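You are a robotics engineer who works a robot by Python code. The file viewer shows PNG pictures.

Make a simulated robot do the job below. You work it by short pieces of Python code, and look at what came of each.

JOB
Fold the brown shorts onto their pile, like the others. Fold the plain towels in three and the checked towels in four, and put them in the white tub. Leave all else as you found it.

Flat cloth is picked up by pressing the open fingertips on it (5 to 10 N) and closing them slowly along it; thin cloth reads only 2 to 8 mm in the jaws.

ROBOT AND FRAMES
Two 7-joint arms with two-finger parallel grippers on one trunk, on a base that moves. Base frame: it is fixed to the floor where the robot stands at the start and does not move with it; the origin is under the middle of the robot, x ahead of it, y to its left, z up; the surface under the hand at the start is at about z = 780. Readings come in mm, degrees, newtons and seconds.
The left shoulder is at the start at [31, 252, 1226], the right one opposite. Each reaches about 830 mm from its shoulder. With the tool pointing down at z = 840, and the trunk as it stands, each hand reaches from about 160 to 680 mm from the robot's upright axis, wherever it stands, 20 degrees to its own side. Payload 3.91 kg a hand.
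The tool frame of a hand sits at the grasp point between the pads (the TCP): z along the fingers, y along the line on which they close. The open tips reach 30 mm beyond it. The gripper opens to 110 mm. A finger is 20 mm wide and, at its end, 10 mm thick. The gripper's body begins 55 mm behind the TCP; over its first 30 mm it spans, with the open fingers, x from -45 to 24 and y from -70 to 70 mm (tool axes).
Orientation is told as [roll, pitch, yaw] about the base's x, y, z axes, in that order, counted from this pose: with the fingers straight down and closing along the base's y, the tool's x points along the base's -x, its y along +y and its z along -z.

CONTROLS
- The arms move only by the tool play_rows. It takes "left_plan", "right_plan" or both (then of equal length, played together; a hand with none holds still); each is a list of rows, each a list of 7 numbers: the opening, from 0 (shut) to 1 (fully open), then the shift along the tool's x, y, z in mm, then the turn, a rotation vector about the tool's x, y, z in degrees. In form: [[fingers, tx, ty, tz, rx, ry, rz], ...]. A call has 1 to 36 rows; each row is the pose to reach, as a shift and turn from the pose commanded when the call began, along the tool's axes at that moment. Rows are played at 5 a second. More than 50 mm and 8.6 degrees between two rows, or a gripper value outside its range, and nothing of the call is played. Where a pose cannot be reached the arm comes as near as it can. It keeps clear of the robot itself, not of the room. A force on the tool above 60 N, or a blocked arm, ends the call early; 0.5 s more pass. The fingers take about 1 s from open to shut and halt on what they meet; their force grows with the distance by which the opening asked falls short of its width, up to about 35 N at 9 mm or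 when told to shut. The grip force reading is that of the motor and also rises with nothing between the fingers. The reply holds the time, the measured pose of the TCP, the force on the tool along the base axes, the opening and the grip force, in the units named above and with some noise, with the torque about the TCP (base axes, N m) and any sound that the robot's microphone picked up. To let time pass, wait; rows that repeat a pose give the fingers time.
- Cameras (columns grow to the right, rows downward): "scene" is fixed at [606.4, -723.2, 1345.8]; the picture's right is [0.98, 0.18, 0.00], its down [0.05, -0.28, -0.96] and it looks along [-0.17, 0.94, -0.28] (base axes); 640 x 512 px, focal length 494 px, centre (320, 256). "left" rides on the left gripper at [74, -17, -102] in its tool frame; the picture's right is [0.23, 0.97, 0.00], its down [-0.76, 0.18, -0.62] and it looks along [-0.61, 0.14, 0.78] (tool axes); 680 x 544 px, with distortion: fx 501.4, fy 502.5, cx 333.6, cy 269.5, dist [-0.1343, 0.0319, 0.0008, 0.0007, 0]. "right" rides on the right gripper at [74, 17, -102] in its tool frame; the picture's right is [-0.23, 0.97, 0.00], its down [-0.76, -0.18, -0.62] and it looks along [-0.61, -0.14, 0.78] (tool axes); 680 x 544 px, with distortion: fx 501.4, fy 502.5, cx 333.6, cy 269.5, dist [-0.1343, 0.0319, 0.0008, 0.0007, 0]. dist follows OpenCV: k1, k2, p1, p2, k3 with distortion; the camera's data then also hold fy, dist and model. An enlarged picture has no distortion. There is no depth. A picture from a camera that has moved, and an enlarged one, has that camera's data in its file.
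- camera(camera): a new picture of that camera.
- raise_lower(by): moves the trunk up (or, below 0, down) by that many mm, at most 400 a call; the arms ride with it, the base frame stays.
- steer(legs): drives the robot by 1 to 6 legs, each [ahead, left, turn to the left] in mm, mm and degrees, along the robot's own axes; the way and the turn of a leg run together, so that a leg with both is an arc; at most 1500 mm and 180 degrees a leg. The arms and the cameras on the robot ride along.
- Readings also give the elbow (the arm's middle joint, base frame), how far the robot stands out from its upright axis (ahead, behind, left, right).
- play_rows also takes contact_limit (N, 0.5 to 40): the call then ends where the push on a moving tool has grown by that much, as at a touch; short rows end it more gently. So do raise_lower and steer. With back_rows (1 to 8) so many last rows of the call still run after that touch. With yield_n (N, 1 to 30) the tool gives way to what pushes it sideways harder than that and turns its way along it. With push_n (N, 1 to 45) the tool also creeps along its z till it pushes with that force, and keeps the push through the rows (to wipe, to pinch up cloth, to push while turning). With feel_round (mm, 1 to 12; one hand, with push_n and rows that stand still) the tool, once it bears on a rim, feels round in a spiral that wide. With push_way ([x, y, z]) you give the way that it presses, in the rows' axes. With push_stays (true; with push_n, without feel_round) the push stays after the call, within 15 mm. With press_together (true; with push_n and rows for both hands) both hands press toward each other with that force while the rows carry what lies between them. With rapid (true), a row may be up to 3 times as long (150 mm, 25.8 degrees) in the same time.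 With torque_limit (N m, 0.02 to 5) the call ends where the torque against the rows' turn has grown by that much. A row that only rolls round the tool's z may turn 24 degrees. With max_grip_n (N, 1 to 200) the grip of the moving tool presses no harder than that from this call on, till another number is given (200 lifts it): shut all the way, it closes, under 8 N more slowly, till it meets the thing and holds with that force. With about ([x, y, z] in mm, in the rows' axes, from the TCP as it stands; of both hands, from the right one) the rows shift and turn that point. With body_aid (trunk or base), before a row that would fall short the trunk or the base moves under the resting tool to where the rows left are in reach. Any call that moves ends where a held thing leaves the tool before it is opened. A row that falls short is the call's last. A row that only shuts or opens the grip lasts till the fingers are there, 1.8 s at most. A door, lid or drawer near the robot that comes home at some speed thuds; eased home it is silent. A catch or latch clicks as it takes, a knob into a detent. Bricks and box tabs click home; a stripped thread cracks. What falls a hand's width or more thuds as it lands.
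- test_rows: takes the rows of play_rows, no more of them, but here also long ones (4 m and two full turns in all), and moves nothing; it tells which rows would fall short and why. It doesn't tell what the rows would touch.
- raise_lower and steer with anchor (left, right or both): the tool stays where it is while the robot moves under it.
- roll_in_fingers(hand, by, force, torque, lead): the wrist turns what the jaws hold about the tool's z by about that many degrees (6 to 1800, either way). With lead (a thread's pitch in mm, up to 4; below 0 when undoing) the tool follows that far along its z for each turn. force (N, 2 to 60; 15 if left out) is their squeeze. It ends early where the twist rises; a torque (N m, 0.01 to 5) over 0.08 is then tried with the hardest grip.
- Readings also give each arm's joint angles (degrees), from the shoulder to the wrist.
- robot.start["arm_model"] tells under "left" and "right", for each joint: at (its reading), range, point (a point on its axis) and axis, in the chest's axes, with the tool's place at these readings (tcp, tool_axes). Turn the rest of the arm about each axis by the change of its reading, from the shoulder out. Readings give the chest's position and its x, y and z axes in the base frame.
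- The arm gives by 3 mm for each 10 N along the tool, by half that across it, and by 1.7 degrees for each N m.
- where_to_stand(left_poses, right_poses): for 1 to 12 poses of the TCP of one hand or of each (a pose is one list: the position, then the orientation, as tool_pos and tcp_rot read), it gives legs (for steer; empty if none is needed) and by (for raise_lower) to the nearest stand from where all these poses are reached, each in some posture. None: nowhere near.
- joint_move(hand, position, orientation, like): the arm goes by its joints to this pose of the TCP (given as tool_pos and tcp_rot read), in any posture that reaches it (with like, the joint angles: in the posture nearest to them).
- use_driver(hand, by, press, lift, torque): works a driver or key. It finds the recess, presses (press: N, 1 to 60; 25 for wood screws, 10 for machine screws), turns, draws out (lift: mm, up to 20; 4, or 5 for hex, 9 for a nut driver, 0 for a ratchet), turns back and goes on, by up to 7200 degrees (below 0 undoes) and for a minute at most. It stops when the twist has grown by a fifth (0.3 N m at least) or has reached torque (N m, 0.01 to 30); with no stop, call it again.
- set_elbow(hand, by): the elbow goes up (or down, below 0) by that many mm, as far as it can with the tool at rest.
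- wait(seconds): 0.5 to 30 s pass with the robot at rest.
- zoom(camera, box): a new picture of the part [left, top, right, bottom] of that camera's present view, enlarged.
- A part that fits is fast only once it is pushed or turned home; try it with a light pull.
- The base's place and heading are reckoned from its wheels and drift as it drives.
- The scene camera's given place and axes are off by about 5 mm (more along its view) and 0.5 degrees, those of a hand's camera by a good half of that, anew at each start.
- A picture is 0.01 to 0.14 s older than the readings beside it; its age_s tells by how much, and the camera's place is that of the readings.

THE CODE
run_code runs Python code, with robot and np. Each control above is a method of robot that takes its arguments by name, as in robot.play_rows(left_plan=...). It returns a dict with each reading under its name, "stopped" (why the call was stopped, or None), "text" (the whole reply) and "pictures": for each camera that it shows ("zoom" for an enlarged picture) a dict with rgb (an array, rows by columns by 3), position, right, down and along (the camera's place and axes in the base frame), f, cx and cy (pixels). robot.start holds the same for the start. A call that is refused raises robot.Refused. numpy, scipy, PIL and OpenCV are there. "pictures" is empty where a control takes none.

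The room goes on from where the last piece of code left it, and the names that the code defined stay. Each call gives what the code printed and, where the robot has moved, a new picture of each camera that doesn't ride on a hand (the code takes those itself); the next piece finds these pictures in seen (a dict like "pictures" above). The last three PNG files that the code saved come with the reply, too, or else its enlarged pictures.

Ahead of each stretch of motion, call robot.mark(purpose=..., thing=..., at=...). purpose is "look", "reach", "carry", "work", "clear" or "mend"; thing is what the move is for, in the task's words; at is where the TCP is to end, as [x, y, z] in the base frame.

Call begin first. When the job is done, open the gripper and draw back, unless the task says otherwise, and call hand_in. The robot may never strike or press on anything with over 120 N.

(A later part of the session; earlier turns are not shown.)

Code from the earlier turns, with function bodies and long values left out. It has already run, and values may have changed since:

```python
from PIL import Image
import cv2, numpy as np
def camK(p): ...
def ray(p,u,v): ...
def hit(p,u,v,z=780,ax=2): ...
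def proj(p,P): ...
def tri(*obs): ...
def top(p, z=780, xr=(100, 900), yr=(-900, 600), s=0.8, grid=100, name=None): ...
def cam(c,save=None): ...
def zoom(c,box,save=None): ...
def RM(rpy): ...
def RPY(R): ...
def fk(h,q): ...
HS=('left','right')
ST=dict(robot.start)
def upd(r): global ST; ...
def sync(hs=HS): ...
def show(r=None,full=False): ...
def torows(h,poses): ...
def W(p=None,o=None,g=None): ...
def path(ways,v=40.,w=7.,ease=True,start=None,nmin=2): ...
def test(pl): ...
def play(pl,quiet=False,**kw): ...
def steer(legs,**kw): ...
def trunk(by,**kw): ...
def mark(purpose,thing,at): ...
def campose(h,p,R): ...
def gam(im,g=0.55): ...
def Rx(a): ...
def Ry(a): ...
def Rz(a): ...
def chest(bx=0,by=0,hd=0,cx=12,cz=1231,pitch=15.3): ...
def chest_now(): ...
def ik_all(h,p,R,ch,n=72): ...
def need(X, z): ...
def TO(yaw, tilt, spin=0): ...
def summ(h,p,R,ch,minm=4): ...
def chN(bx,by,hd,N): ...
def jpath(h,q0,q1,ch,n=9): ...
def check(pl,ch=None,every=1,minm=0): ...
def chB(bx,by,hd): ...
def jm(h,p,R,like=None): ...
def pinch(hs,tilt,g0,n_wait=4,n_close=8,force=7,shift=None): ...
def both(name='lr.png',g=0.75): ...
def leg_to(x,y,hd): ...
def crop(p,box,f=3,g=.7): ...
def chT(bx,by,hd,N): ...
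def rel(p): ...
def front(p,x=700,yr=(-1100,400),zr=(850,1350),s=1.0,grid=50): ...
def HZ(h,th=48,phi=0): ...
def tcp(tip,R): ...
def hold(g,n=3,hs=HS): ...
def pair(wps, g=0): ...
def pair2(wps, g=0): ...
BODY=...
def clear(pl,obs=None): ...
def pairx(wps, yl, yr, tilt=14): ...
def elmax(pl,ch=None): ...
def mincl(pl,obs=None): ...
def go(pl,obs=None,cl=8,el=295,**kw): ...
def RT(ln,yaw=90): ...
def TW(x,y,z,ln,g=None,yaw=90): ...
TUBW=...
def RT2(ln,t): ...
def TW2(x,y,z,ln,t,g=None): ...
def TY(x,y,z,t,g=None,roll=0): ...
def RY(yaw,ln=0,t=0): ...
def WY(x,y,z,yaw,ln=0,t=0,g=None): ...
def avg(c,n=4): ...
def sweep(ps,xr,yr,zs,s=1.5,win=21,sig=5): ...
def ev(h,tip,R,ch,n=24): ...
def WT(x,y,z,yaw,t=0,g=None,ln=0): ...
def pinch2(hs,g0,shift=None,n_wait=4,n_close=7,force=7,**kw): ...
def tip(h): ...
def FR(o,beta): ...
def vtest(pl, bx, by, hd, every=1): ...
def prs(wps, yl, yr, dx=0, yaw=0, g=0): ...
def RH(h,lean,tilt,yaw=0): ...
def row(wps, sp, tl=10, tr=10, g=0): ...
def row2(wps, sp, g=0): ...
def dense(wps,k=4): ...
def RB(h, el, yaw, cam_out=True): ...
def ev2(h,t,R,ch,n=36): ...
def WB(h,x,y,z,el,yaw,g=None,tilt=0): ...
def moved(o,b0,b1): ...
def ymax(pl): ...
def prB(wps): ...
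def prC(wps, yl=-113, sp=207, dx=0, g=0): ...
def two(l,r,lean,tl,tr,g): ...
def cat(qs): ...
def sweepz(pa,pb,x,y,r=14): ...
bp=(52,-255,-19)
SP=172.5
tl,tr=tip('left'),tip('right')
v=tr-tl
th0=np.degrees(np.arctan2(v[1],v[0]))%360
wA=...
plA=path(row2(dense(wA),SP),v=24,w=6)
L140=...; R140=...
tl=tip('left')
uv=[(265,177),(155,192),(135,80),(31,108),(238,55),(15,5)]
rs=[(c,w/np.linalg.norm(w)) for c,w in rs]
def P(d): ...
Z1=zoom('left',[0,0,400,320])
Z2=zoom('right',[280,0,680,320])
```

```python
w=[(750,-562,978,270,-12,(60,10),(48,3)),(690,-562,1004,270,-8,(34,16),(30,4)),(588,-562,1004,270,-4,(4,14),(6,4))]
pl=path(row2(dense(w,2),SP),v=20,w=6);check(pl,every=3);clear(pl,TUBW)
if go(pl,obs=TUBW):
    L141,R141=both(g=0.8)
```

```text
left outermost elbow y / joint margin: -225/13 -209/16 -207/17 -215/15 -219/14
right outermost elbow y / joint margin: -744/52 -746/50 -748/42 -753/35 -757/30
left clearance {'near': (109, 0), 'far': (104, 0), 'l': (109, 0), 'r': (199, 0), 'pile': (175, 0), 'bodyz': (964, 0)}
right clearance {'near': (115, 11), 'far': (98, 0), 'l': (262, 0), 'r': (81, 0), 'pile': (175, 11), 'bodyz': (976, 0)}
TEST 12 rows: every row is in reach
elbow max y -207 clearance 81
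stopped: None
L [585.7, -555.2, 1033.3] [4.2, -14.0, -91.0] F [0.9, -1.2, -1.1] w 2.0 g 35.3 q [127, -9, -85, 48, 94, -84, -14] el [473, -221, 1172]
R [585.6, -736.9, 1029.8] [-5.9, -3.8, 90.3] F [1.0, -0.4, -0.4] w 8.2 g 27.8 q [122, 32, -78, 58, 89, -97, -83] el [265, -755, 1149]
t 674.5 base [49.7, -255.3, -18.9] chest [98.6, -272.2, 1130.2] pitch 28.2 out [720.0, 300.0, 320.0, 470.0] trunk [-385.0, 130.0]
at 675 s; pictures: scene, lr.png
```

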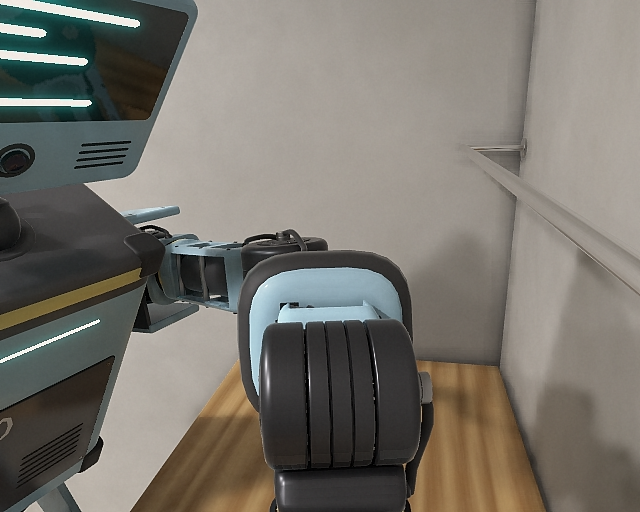

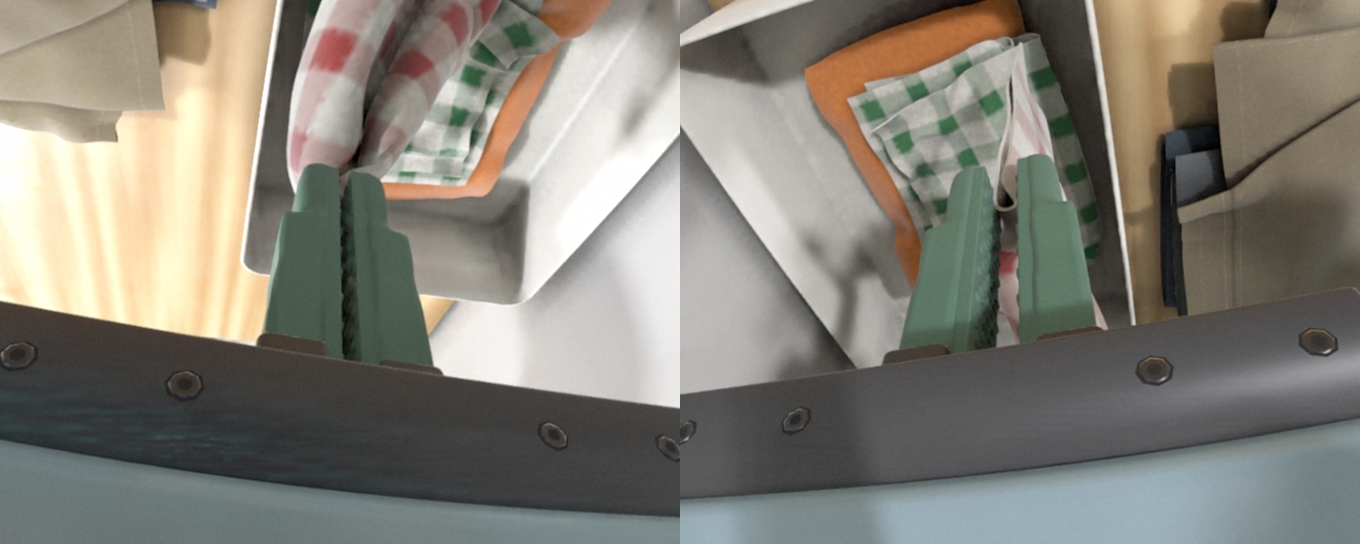

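```python
print(tip('left'),tip('right'))
for z in(875,885,895): print(z,hit(R141,338,42,z).round(),hit(R141,380,150,z).round(),hit(R141,420,325,z).round())
for d in(160,175,190,205):
    print(d,[(lambda c,w:(c+w/np.linalg.norm(w)*d-tip('left')).round().tolist())(*ray(L141,*q)) for q in[(332,52),(417,66),(453,22),(310,150)]])
Z1=zoom('left',[240,0,540,240]);Z2=zoom('right',[240,0,540,240]);Image.fromarray(np.hstack([gam(Z1['rgb'],1),gam(Z2['rgb'],.9)])).save('z1.png')
print('green',hit(R141,360,35,825),hit(R141,418,250,825),hit(R141,168,98,820),'orange',hit(R141,126,68,812),'rim',hit(R141,408,0,884),hit(R141,455,320,884))
w=[(588,-562,1004,270,-4,(4,14),(6,4)),(584,-562,962,270,-9,(2,14),(3,4)),(590,-562,942,270,-11,(2,15),(3,4)),(628,-562,922,270,-12,(4,19),(8,4)),(672,-562,886,270,-13,(11,24),(18,4)),(700,-562,858,270,-15,(16,28),(25,4))]
pl=path(row2(dense(w,2),SP),v=14,w=6);check(pl,every=2);clear(pl,TUBW);r=test(pl)
```

```text
[ 588. -562. 1004.] [ 588.  -734.5 1000. ]
875 [ 598. -739.  875.] [ 588. -676.  875.] [ 583. -523.  875.]
885 [ 596. -742.  885.] [ 587. -681.  885.] [ 582. -535.  885.]
895 [ 595. -745.  895.] [ 586. -687.  895.] [ 581. -546.  895.]
160 [[-6.0, 27.0, -30.0], [19.0, 31.0, -26.0], [26.0, 45.0, -30.0], [-8.0, 2.0, -13.0]]
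175 [[-5.0, 20.0, -43.0], [23.0, 24.0, -38.0], [30.0, 39.0, -43.0], [-6.0, -7.0, -25.0]]
190 [[-3.0, 13.0, -56.0], [27.0, 17.0, -51.0], [35.0, 34.0, -56.0], [-5.0, -16.0, -36.0]]
205 [[-1.0, 6.0, -69.0], [31.0, 10.0, -64.0], [40.0, 28.0, -69.0], [-3.0, -26.0, -48.0]]
green [ 592. -725.  825.] [ 579.6 -554.3  825. ] [ 726.5 -710.4  820. ] orange [ 750.8 -734.5  812. ] rim [ 561.4 -754.5  884. ] [ 557.1 -535.6  884. ]
left outermost elbow y / joint margin: -219/14 -218/15 -216/15 -212/16 -210/16 -206/17 -201/18 -197/19 -195/19 -195/19
right outermost elbow y / joint margin: -757/30 -756/30 -755/32 -744/34 -732/38 -725/42 -721/47 -714/46 -709/45 -709/45
left clearance {'near': (52, 14), 'far': (74, 16), 'l': (22, 16), 'r': (199, 13), 'pile': (115, 16), 'bodyz': (900, 16)}
right clearance {'near': (36, 15), 'far': (89, 16), 'l': (246, 15), 'r': (8, 16), 'pile': (98, 16), 'bodyz': (889, 16)}
TEST 17 rows: every row is in reach
at 675 s; pictures: scene, z1.png
```

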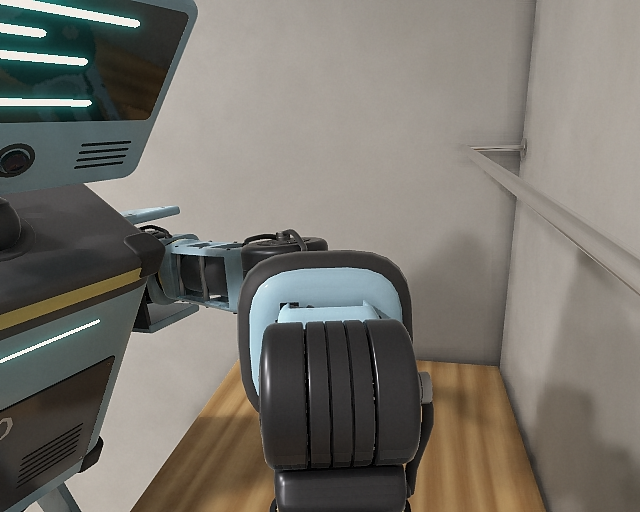

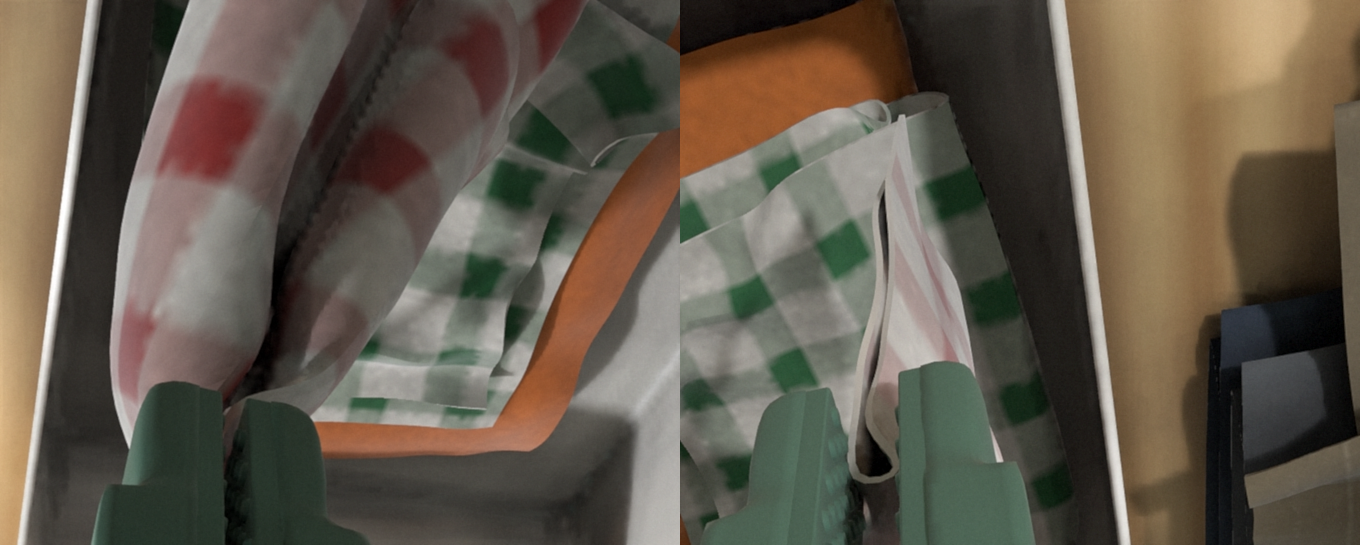

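```python
b0=ST['robot x, y, heading'];bl=(-70,-258,0);chl=chB(*bl)
w=[(588,-562,1004,270,-4,(4,14),(6,4)),(590,-560,1090,270,-2,(10,14),(12,5)),(585,-545,1150,272,0,(22,14),(22,6))]
plU=path(row2(dense(w,2),SP),v=24,w=6);check(plU,every=2);r=test(plU)
e1={h:moved(plU[h][-1],b0,bl) for h in HS};tl,tr=[e1[h][0]+30*e1[h][1][:,2] for h in HS];v=tr-tl;th0=np.degrees(np.arctan2(v[1],v[0]))%360;print(tl,tr,th0)
w2=[(*tl,th0,0,(22,14),(22,6)),(470,-180,1110,296,0,(18,6),(18,10)),(420,-20,1050,300,0,(12,0),(12,14))]
plV=path(row2(dense(w2,2),SP),v=30,w=6,start=e1);check(plV,chl,every=2);print(elmax(plV,chl));r=vtest(plV,*bl)
w3=[w2[-1],(424,-26,1015,300,0,(12,0),(12,14)),(465,-97,950,300,8,(12,4),(14,12)),(520,-192,890,300,22,(14,8),(22,8))]
plW=path(row2(dense(w3,2),SP),v=22,w=6,start={h:plV[h][-1] for h in HS});check(plW,chl,every=2);print(elmax(plW,chl));clear(plW);r=vtest(plW,*bl)
```

```text
left outermost elbow y / joint margin: -220/14 -222/13 -222/13 -211/14 -199/16 -199/16
right outermost elbow y / joint margin: -756/30 -754/29 -755/25 -760/25 -766/26 -766/26
TEST 9 rows: every row is in reach
[ 530.3 -358.7 1150. ] [ 591.8 -519.8 1150. ] 290.90000000000003
left outermost elbow y / joint margin: -65/18 -18/23 31/22 77/22 120/20 161/21 200/17 220/19 220/19
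right outermost elbow y / joint margin: -682/25 -670/28 -650/26 -625/30 -594/31 -557/31 -516/29 -489/24 -489/24
219.77160203243415
TEST 16 rows: every row is in reach
left outermost elbow y / joint margin: 220/20 216/22 199/28 176/33 149/34 120/38 91/41 84/41
right outermost elbow y / joint margin: -491/25 -502/27 -523/30 -545/34 -566/38 -587/41 -608/45 -612/46
220.29354095347486
left clearance {'tub': (215, 13), 'pile': (192, 13), 'bodyz': (951, 13)}
right clearance {'tub': (81, 13), 'pile': (121, 13), 'bodyz': (961, 13)}
TEST 15 rows: every row is in reach
at 675 s; pictures: scene
```

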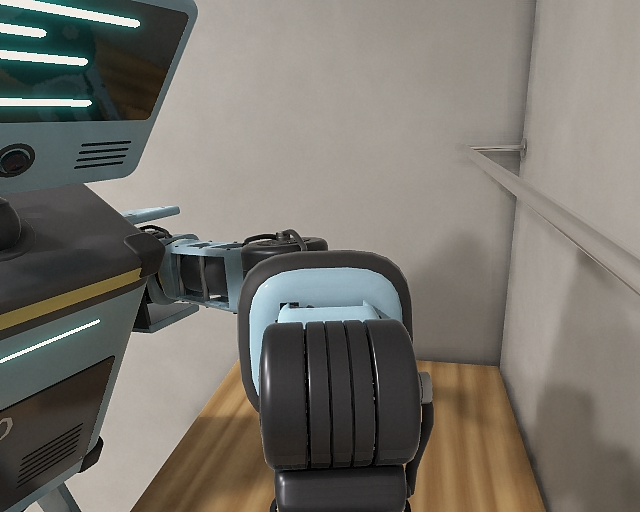

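```python
mark('mend','red checked towel',[506,-170,1080])
if go(plU,obs=TUBW):
    L142,R142=both('lr0.png',g=0.8)
    steer([leg_to(*bl)])
    tl,tr=tip('left'),tip('right');v=tr-tl;th0=np.degrees(np.arctan2(v[1],v[0]))%360
    w2=[(*tl,th0,0,(22,14),(22,6)),(470,-180,1115,296,0,(18,6),(18,10)),(420,-20,1060,300,0,(12,0),(12,14))]
    plV=path(row2(dense(w2,2),SP),v=28,w=6)
    if go(plV):
        L143,R143=both(g=0.8)
        Sg=zoom('scene',[180,280,470,512]);Image.fromarray(gam(Sg['rgb'],.75)).save('z1.png')
```

```text
TEST 9 rows: every row is in reach
elbow max y -199 clearance 123
stopped: None
L [573.5, -538.3, 1177.0] [22.5, -13.0, -93.4] F [0.6, -1.6, -0.6] w 2.0 g 35.1 q [141, -7, -81, 56, 86, -91, -8] el [456, -205, 1251]
R [580.6, -721.5, 1177.7] [-22.1, -5.7, 94.3] F [1.0, -0.2, -0.7] w 8.2 g 27.7 q [133, 35, -72, 63, 92, -96, -82] el [241, -765, 1204]
t 677.2 base [49.7, -255.3, -18.9] chest [98.8, -272.3, 1129.6] pitch 28.2 out [700.0, 300.0, 310.0, 490.0] trunk [-385.0, 130.0]
stopped: None
L [517.4, -358.7, 1177.1] [22.6, -13.0, -74.8] F [1.5, -1.2, -0.4] w 2.0 g 34.8 q [141, -8, -81, 56, 86, -91, -8] el [299, -81, 1251]
R [582.2, -529.2, 1178.0] [-22.0, -5.7, 113.1] F [1.1, 0.3, -0.4] w 8.2 g 27.6 q [133, 35, -72, 63, 92, -96, -82] el [275, -679, 1204]
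t 679.8 base [-68.8, -259.3, -0.3] chest [-18.3, -258.9, 1129.7] pitch 28.2 out [690.0, 300.0, 310.0, 490.0] trunk [-384.0, 130.0]
TEST 16 rows: every row is in reach
elbow max y 218 clearance 241
stopped: None
L [415.7, -23.2, 1089.8] [12.1, 0.0, -60.1] F [0.8, -1.0, -0.7] w 2.0 g 35.5 q [138, 48, -87, 111, 97, -102, 3] el [232, 218, 1205]
R [504.9, -178.9, 1087.9] [-12.5, -13.4, 123.0] F [1.2, 0.0, -0.3] w 8.2 g 26.9 q [126, -1, -74, 60, 95, -90, -59] el [327, -480, 1175]
t 684.6 base [-69.0, -259.4, -0.2] chest [-17.9, -259.1, 1129.4] pitch 28.2 out [630.0, 300.0, 540.0, 310.0] trunk [-384.0, 130.0]
at 686 s; pictures: scene, lr0.png, lr.png, z1.png
```

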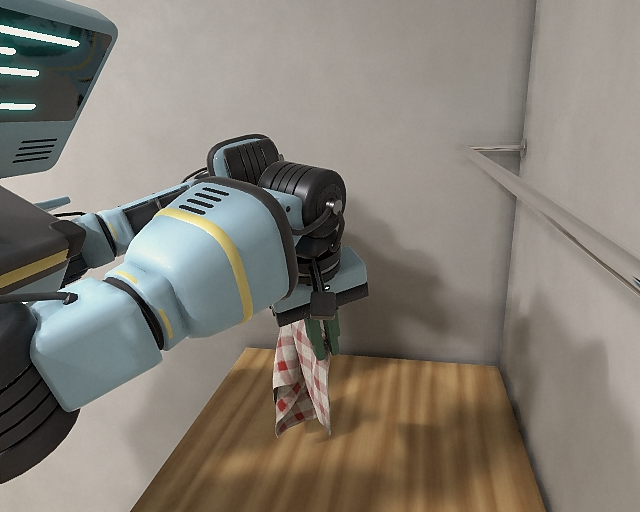

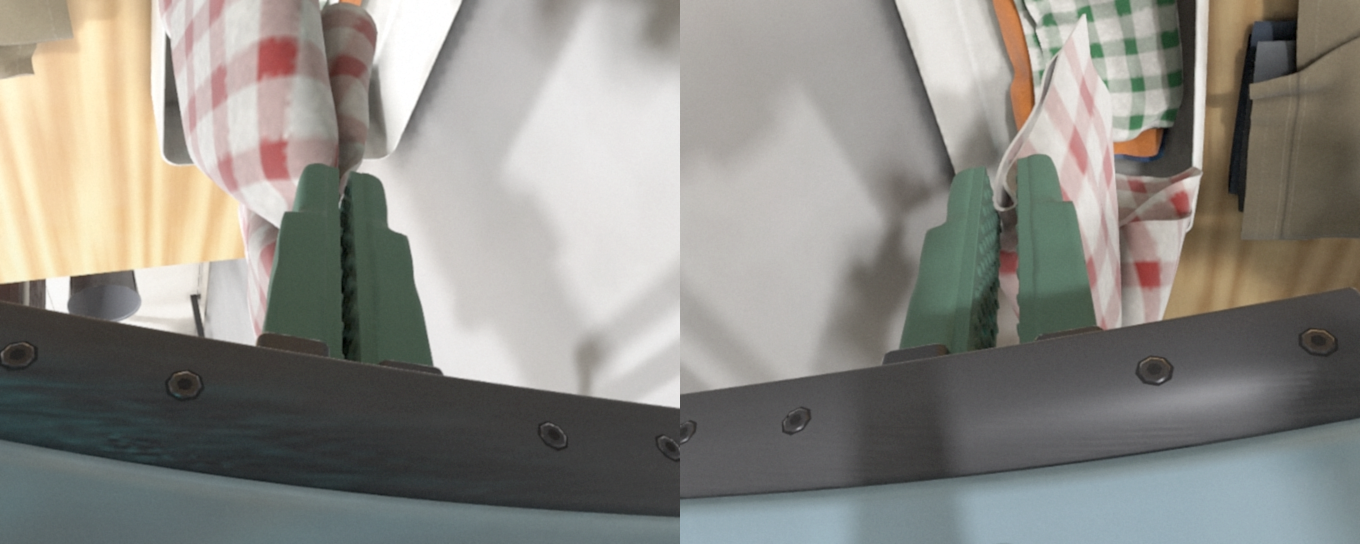

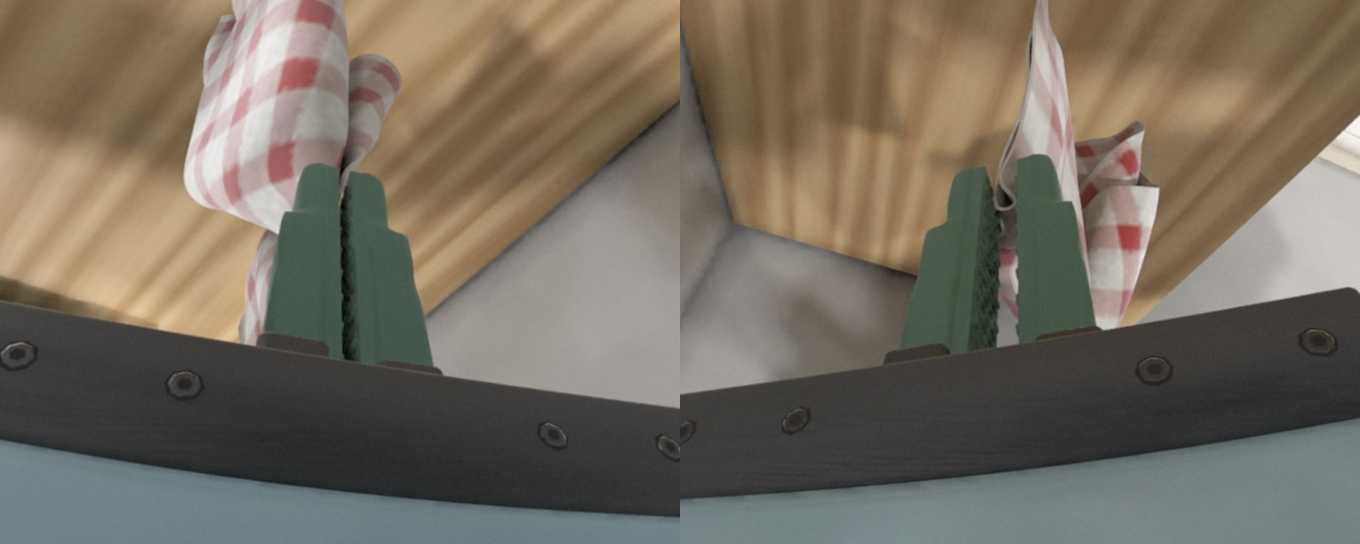

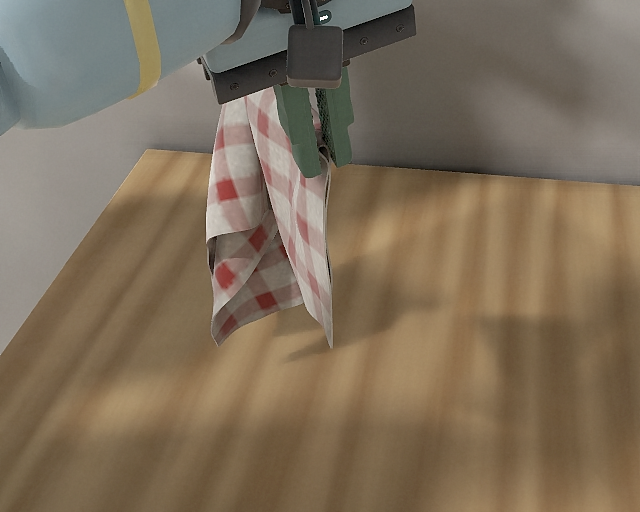

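```python
print(tip('left'),tip('right'))
print('low corner',tri((Sg,218,346),(R143,459,122)),'lip',tri((Sg,207,238),(R143,479,187)),'A corners',tri((Sg,332,347),(R143,365,-5)))
Z1=zoom('left',[130,0,470,272]);Z2=zoom('right',[270,60,610,332]);Image.fromarray(np.hstack([gam(Z1['rgb'],.8),gam(Z2['rgb'],.8)])).save('z1.png')
Z3=zoom('scene',[250,320,380,445]);Image.fromarray(gam(Z3['rgb'],.7)).resize((1280,1024),Image.LANCZOS).save('z2.png')
for y in(-20,-50,-80): print(y,hit(Sg,218,346,y,1).round(),hit(Sg,303,303,y,1).round(),hit(Sg,207,238,y,1).round())
```

```text
[ 420.  -20. 1060.] [ 506.2 -169.4 1060. ]
low corner (array([408.9, -54.3, 832.2]), [4.8, 4.8]) lip (array([418.5, -99.6, 951.3]), [3.0, 3.0]) A corners (array([ 514.7, -163.9,  923.7]), [2.2, 2.2])
-20 [404. -20. 804.] [471. -20. 852.] [397. -20. 899.]
-50 [412. -50. 827.] [477. -50. 873.] [406. -50. 918.]
-80 [421. -80. 850.] [483. -80. 894.] [415. -80. 937.]
at 686 s; pictures: z1.png, z2.png
```

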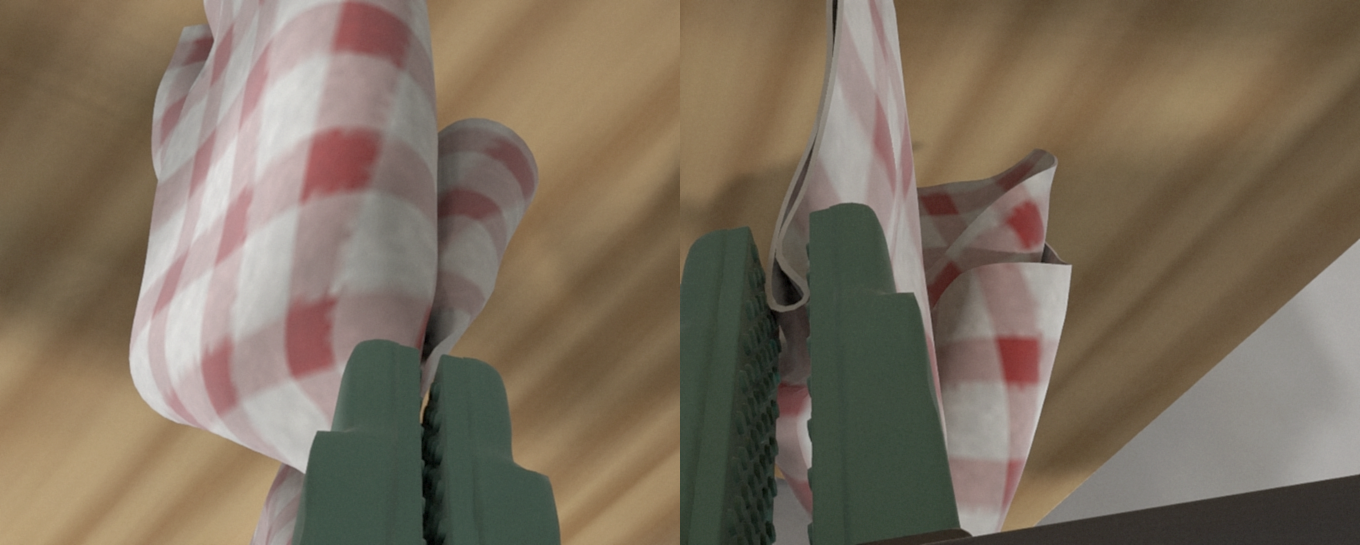

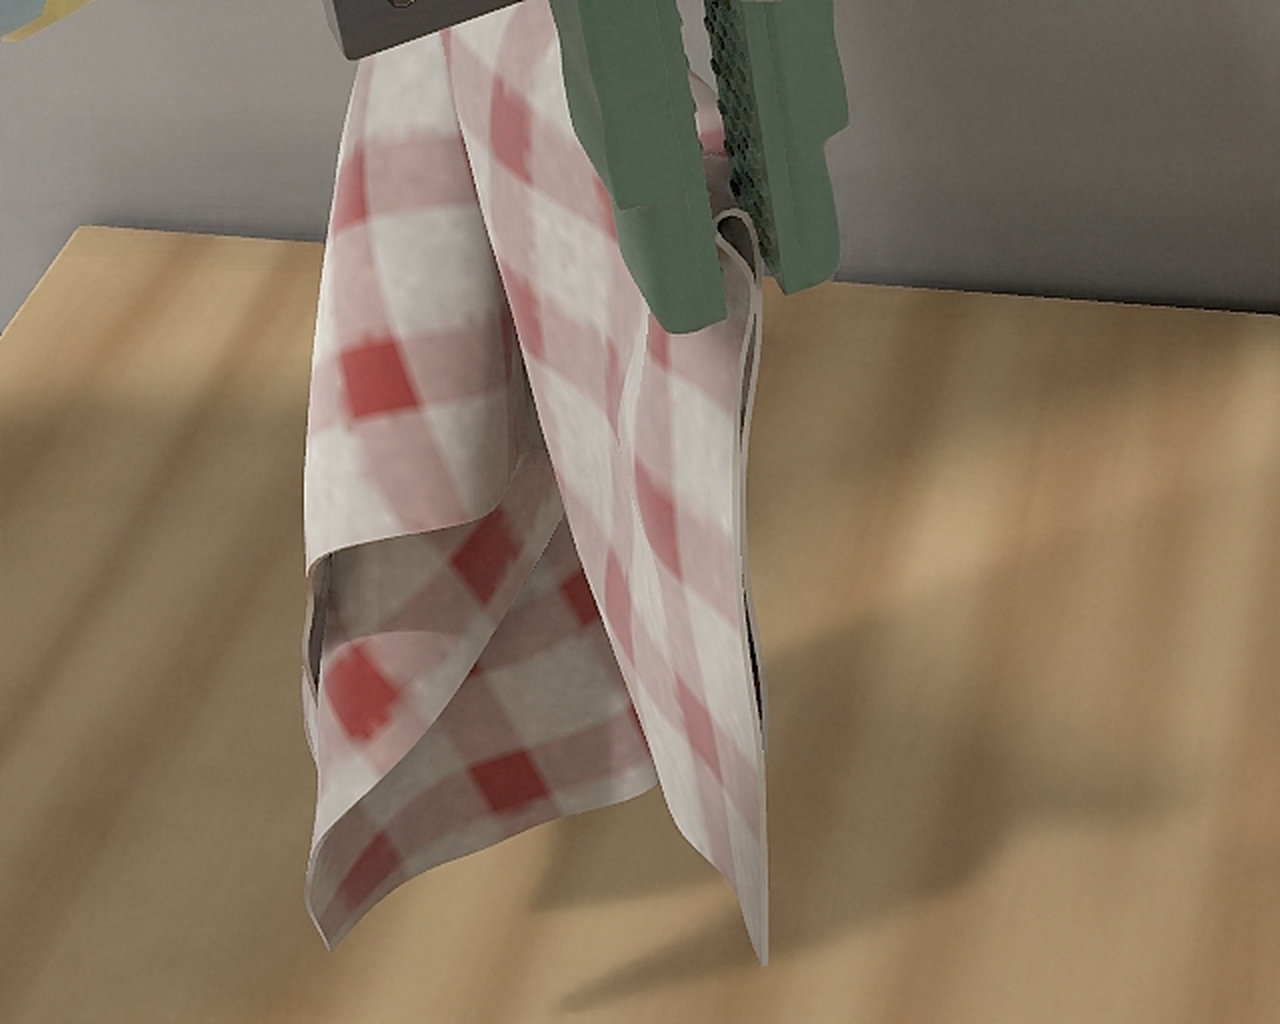

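```python
ch=chest_now()
for yaw in(10,30,60,90,120):
    s_=[]
    for t,ln in[(0,0),(10,0),(20,0),(30,0),(0,-20),(10,-25)]:
        R=Ry(np.radians(ln))@TO(yaw,t);s_.append((t,ln,int(ev2('right',np.array([390,-235,1190.]),R,ch)[0])))
    print(yaw,s_)
w=[(420,-20,1060,300,0,(12,0),(12,14)),(480,-90,1065,255,45,(10,0),(14,14)),(490,-165,1070,215,118,(4,-8),(8,22))]
pl=path(row2(dense(w,3),SP-2),v=26,w=7);check(pl,every=2);print(elmax(pl));r=test(pl)
print([(pl[h][-1][0]+30*pl[h][-1][1][:,2]).round() for h in HS])
a,b=[pl[h][-1][0]+BODY@pl[h][-1][1].T for h in HS];print('hand gap',np.linalg.norm(a[:,None]-b[None],axis=2).min())
```

```text
10 [(0, 0, 10), (10, 0, 12), (20, 0, 17), (30, 0, 16), (0, -20, 12), (10, -25, 15)]
30 [(0, 0, 10), (10, 0, 16), (20, 0, 19), (30, 0, 20), (0, -20, 12), (10, -25, 16)]
60 [(0, 0, 10), (10, 0, 16), (20, 0, 21), (30, 0, 28), (0, -20, 12), (10, -25, 19)]
90 [(0, 0, 10), (10, 0, 16), (20, 0, 22), (30, 0, 29), (0, -20, 12), (10, -25, 20)]
120 [(0, 0, 10), (10, 0, 14), (20, 0, 18), (30, 0, 22), (0, -20, 12), (10, -25, 18)]
left outermost elbow y / joint margin: 215/19 203/21 188/22 173/23 156/24 131/25 105/23 90/25 90/25
right outermost elbow y / joint margin: -496/25 -536/32 -565/30 -578/28 -580/26 -576/22 -566/18 -558/16 -558/16
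215.02401398090683
TEST 15 rows: every row is in reach
[array([ 490., -165., 1070.]), array([ 389., -236., 1188.])]
hand gap 54.94025070562084
at 686 s; pictures: scene
```

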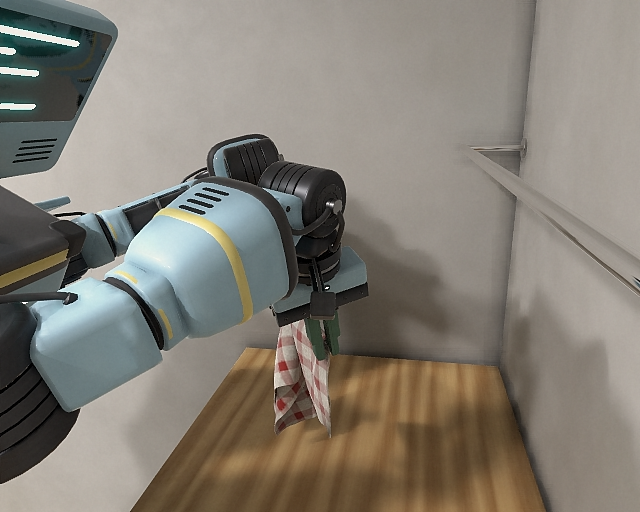

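```python
w=[(420,-20,1060,300,0,(12,0),(12,14)),(480,-90,1065,255,45,(10,8),(14,14)),(490,-165,1070,215,116,(4,16),(8,20))]
pl=path(row2(dense(w,3),SP-2),v=26,w=7)
eL,eR=pl['left'][-1],pl['right'][-1]
pl['left']+=[(eL[0],eL[1],g) for g in(0.15,0.3,0.35)];pl['right']+=[eR]*3
pb=path({'left':[WT(525,-120,1085,-135,20,0.4),WT(500,-40,1010,-112,28,0.4)],'right':[W(),W()]},v=30,start={h:pl[h][-1] for h in HS})
al={h:pl[h]+pb[h] for h in HS};check(al,every=3)
if go(al):
    r=robot.wait(seconds=1);upd(r)
    L144,R144=both(g=0.8)
    Sg=zoom('scene',[100,280,390,512]);Image.fromarray(gam(Sg['rgb'],.75)).resize((1280,1024),Image.LANCZOS).save('z1.png')
```

```text
left outermost elbow y / joint margin: 216/20 205/25 188/27 160/28 111/24 84/23 78/21 87/19 176/27 192/30
right outermost elbow y / joint margin: -496/25 -552/32 -578/28 -578/24 -563/17 -554/17 -554/17 -554/17 -554/17 -554/17
TEST 26 rows: every row is in reach
elbow max y 216 clearance 283
stopped: None
L [505.9, -26.7, 1036.9] [-0.3, -28.0, -111.8] F [2.2, -1.3, -0.9] w 43.9 g 0.1 q [120, 41, -77, 73, 115, -97, -75] el [270, 189, 1135]
R [377.4, -238.9, 1213.1] [-8.6, -19.9, 38.0] F [1.0, 0.0, -0.4] w 8.5 g 28.5 q [146, 11, -74, 93, 99, -101, 49] el [288, -545, 1284]
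t 692.5 base [-69.0, -259.4, -0.3] chest [-18.0, -259.1, 1129.9] pitch 28.2 out [660.0, 300.0, 520.0, 340.0] trunk [-384.0, 130.0]
at 695 s; pictures: scene, lr.png, z1.png
```

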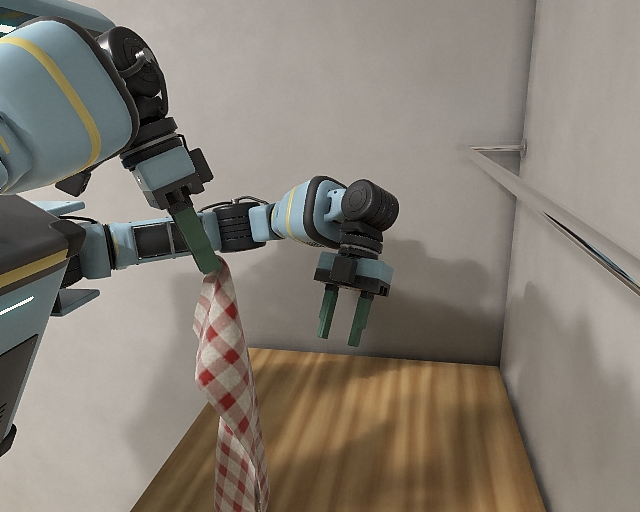

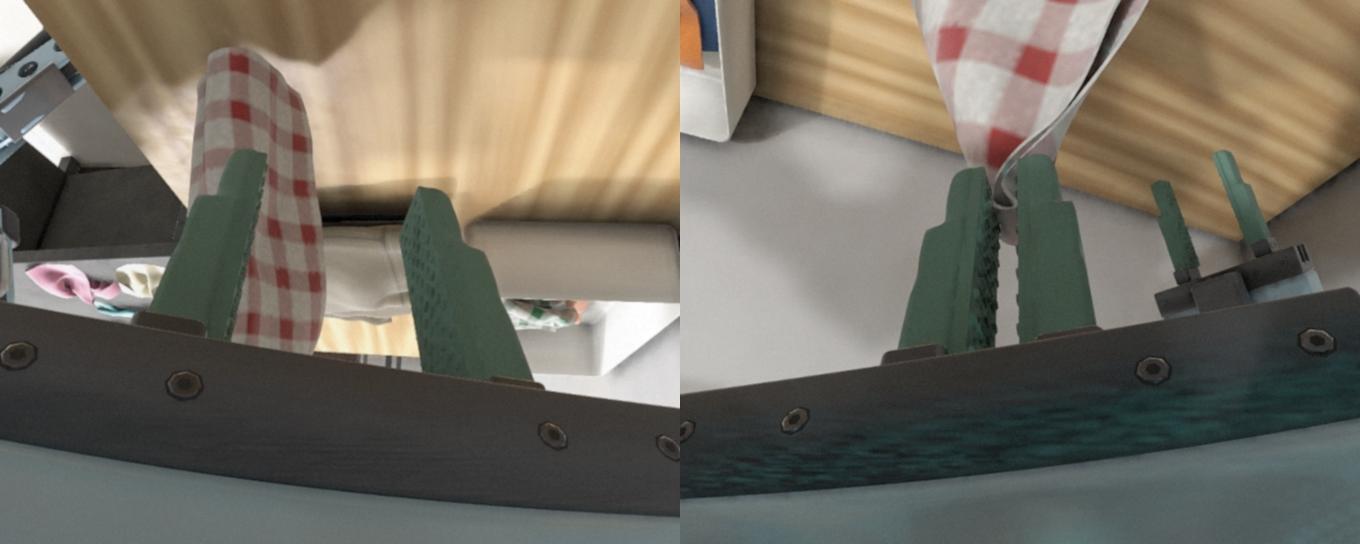

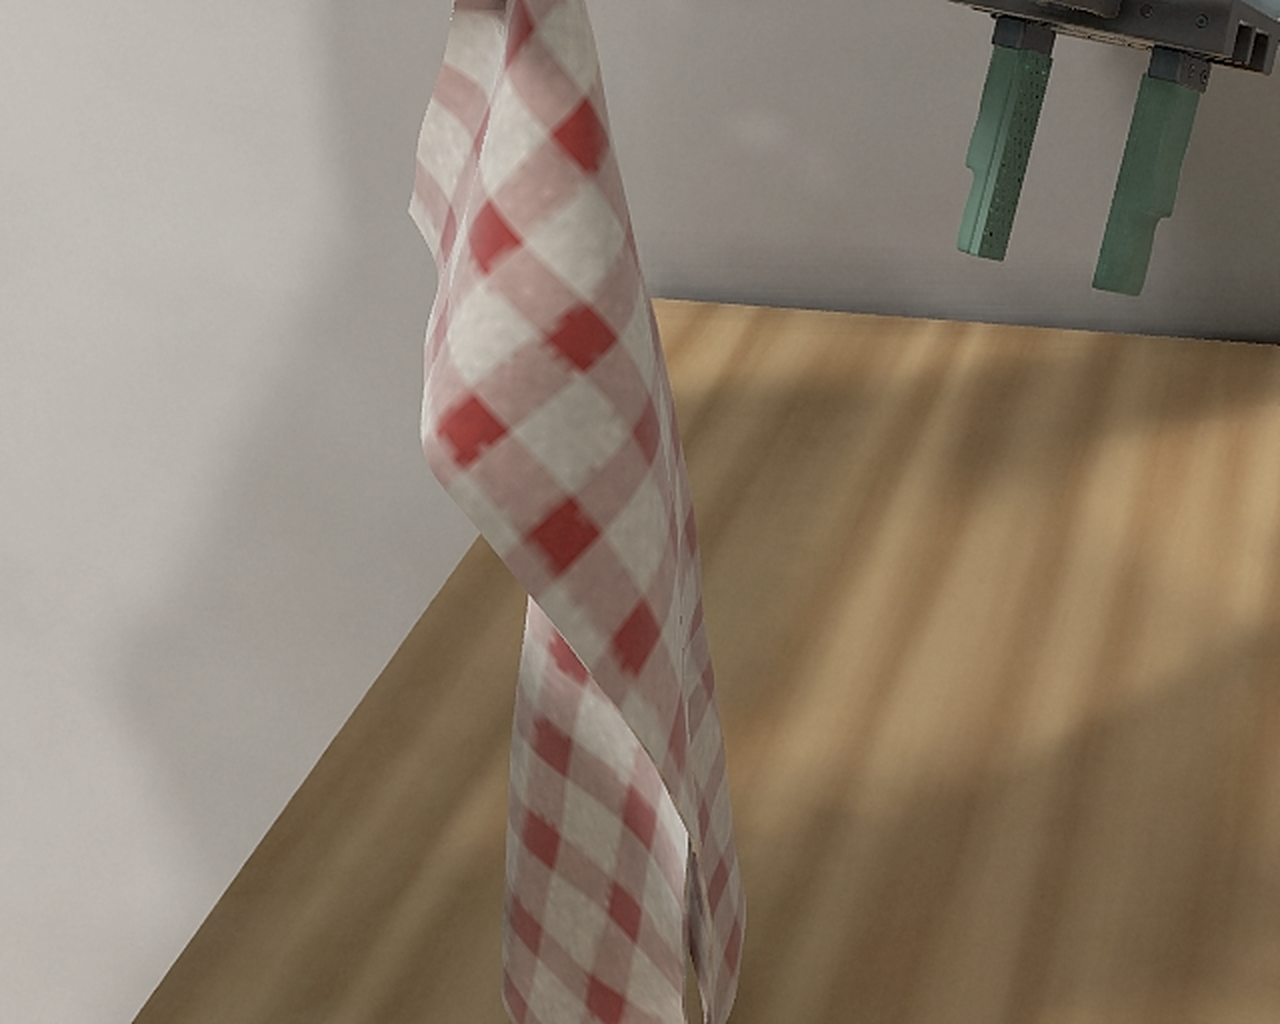

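```python
Z1=zoom('left',[130,20,410,244]);Z2=zoom('right',[200,0,520,256]);Image.fromarray(np.hstack([gam(Z1['rgb'],.7),gam(Z2['rgb'],.7)])).save('z1.png')
Z3=zoom('scene',[170,400,310,512]);Image.fromarray(gam(Z3['rgb'],.7)).resize((1280,1024),Image.LANCZOS).save('z2.png')
print(tip('right'))
for z in(785,800,815): print(z,[hit(L144,*q,z).round().tolist() for q in[(210,55),(235,46),(280,75),(303,100)]])
S=cam('scene')
for y in(-200,-240,-280): print(y,[hit(S,*q,y,1).round().tolist() for q in[(215,500),(256,500),(269,490),(196,380),(193,327)]])
```

```text
[ 387.6 -236.7 1186. ]
785 [[347.0, -176.0, 785.0], [371.0, -170.0, 785.0], [399.0, -204.0, 785.0], [412.0, -234.0, 785.0]]
800 [[356.0, -164.0, 800.0], [379.0, -157.0, 800.0], [406.0, -190.0, 800.0], [418.0, -219.0, 800.0]]
815 [[365.0, -151.0, 815.0], [387.0, -145.0, 815.0], [412.0, -176.0, 815.0], [423.0, -203.0, 815.0]]
-200 [[362.0, -200.0, 828.0], [421.0, -200.0, 838.0], [440.0, -200.0, 857.0], [348.0, -200.0, 1013.0], [349.0, -200.0, 1088.0]]
-240 [[380.0, -240.0, 867.0], [435.0, -240.0, 877.0], [453.0, -240.0, 895.0], [368.0, -240.0, 1039.0], [369.0, -240.0, 1107.0]]
-280 [[399.0, -280.0, 907.0], [449.0, -280.0, 916.0], [465.0, -280.0, 932.0], [387.0, -280.0, 1064.0], [389.0, -280.0, 1127.0]]
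at 699 s; pictures: z1.png, z2.png
```

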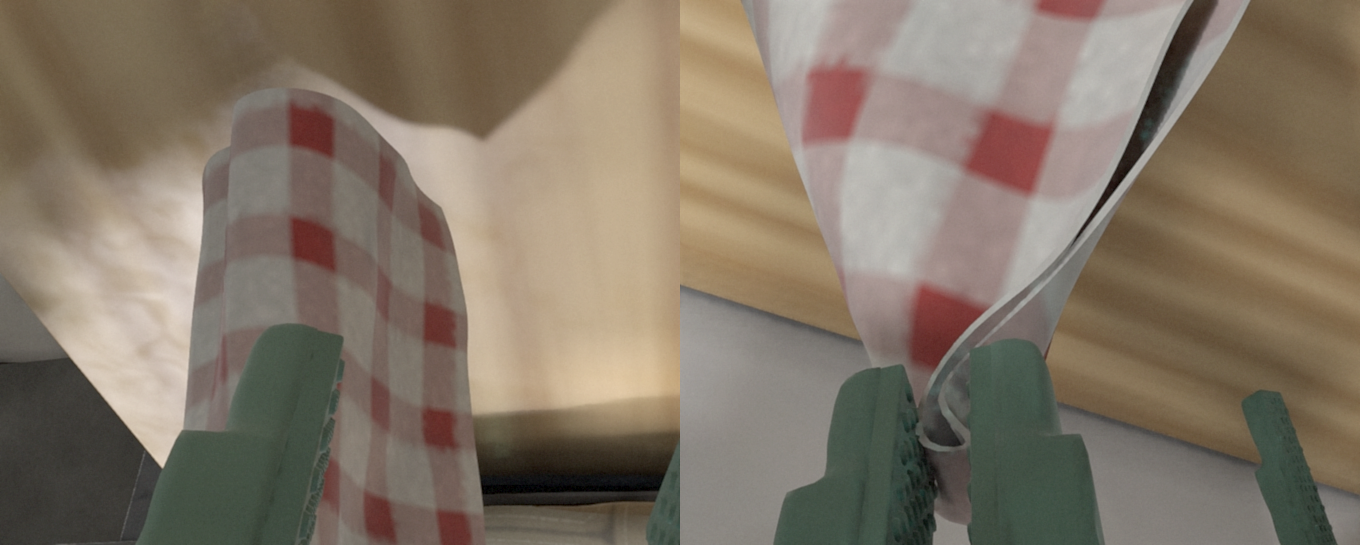

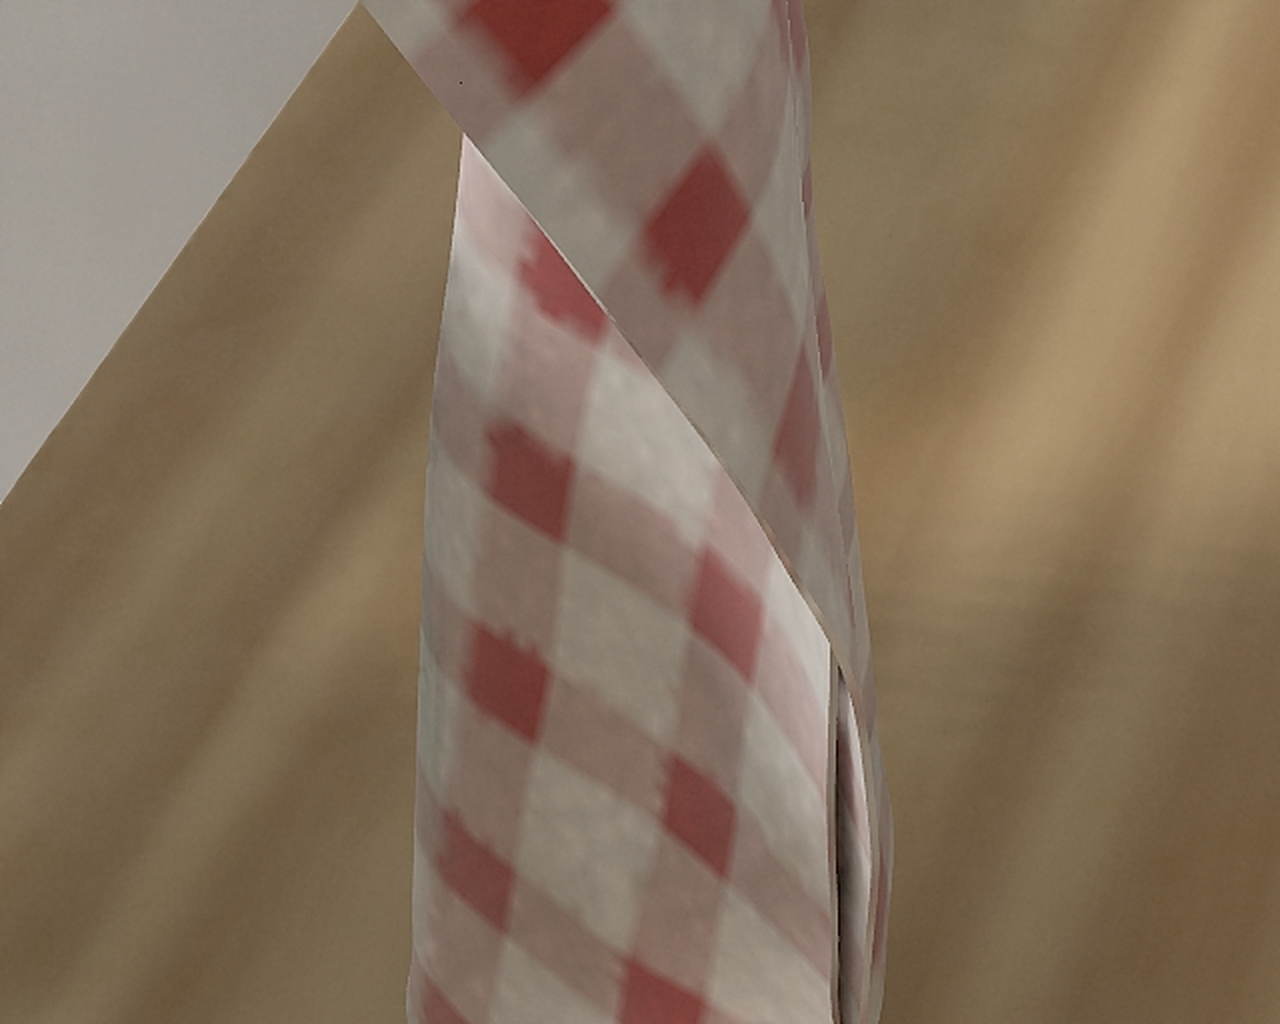

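```python
pl=path({'right':[WT(360,-290,1180,5,22,0),WT(356,-298,1158,0,22,0),WT(425,-295,1130,0,25,0),WT(560,-288,1000,2,35,0),WT(655,-282,895,4,42,0)]},v=22,w=6)
check(pl,every=3);clear(pl)
if go(pl):
    L145,R145=both(g=0.8)
    Image.fromarray(gam(top(L145,z=782,xr=(330,720),yr=(-420,-80),s=2,grid=50),.8)).save('t.png')
```

```text
right outermost elbow y / joint margin: -559/16 -586/16 -603/15 -597/19 -592/24 -588/30 -581/37 -570/38 -552/35 -543/33
right clearance {'tub': (102, 26), 'pile': (116, 26), 'bodyz': (915, 26)}
TEST 27 rows: every row is in reach
elbow max y -999 clearance 102
stopped: None
L [505.8, -26.7, 1036.9] [-0.3, -28.0, -111.8] F [1.8, -1.1, -1.1] w 43.9 g 0.0 q [120, 41, -78, 73, 115, -97, -75] el [270, 189, 1135]
R [635.4, -282.8, 916.6] [0.0, -42.2, 3.8] F [0.7, -0.5, -0.1] w 8.5 g 28.2 q [117, 10, -100, 70, 53, -60, 71] el [332, -539, 1110]
t 704.9 base [-69.0, -259.4, -0.2] chest [-18.3, -259.2, 1130.5] pitch 28.1 out [730.0, 300.0, 520.0, 350.0] trunk [-384.0, 130.0]
at 705 s; pictures: scene, lr.png, t.png
```

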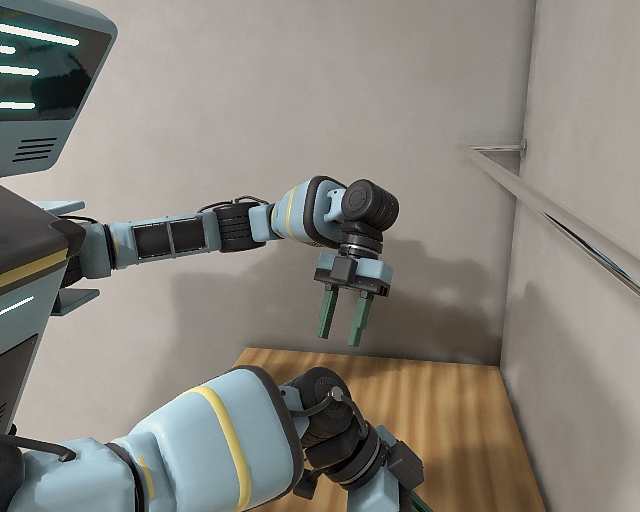

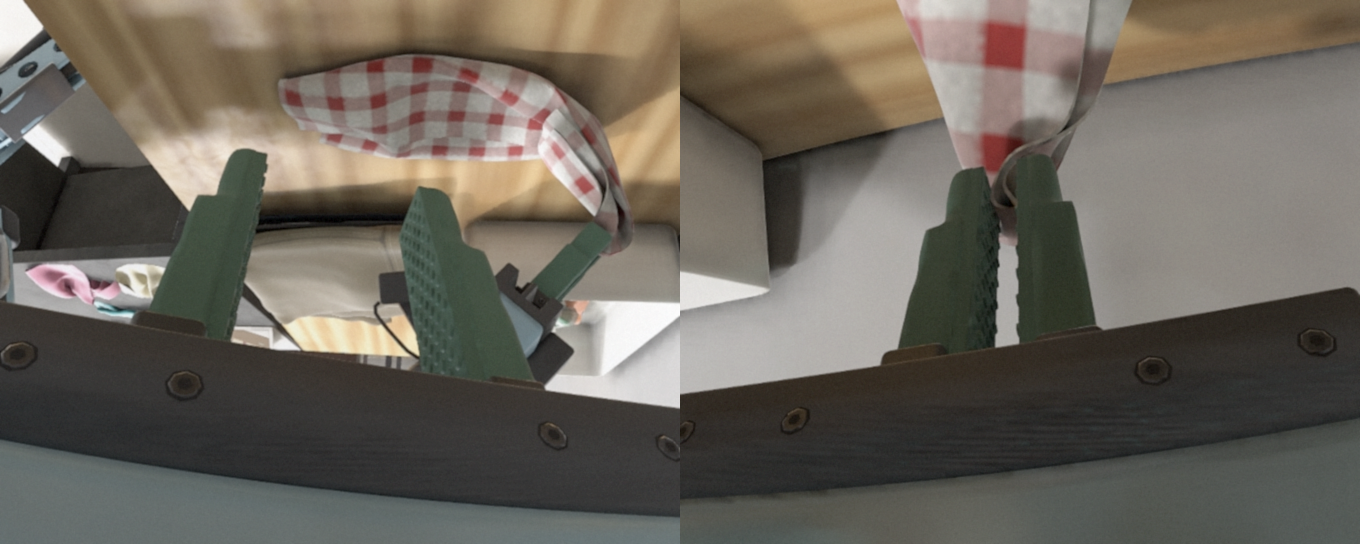

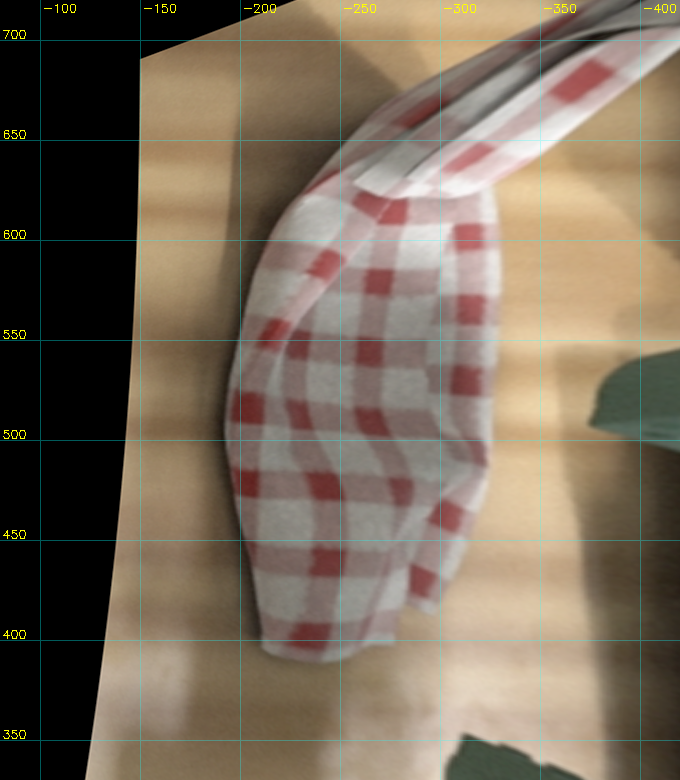

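```python
Z1=zoom('left',[265,35,445,179]);Image.fromarray(gam(Z1['rgb'],.75)).resize((1360,1088),Image.LANCZOS).save('z1.png')
Z2=zoom('left',[430,35,650,260]);Image.fromarray(gam(Z2['rgb'],.75)).save('z2.png')
```

```text
at 705 s; pictures: z1.png, z2.png
```

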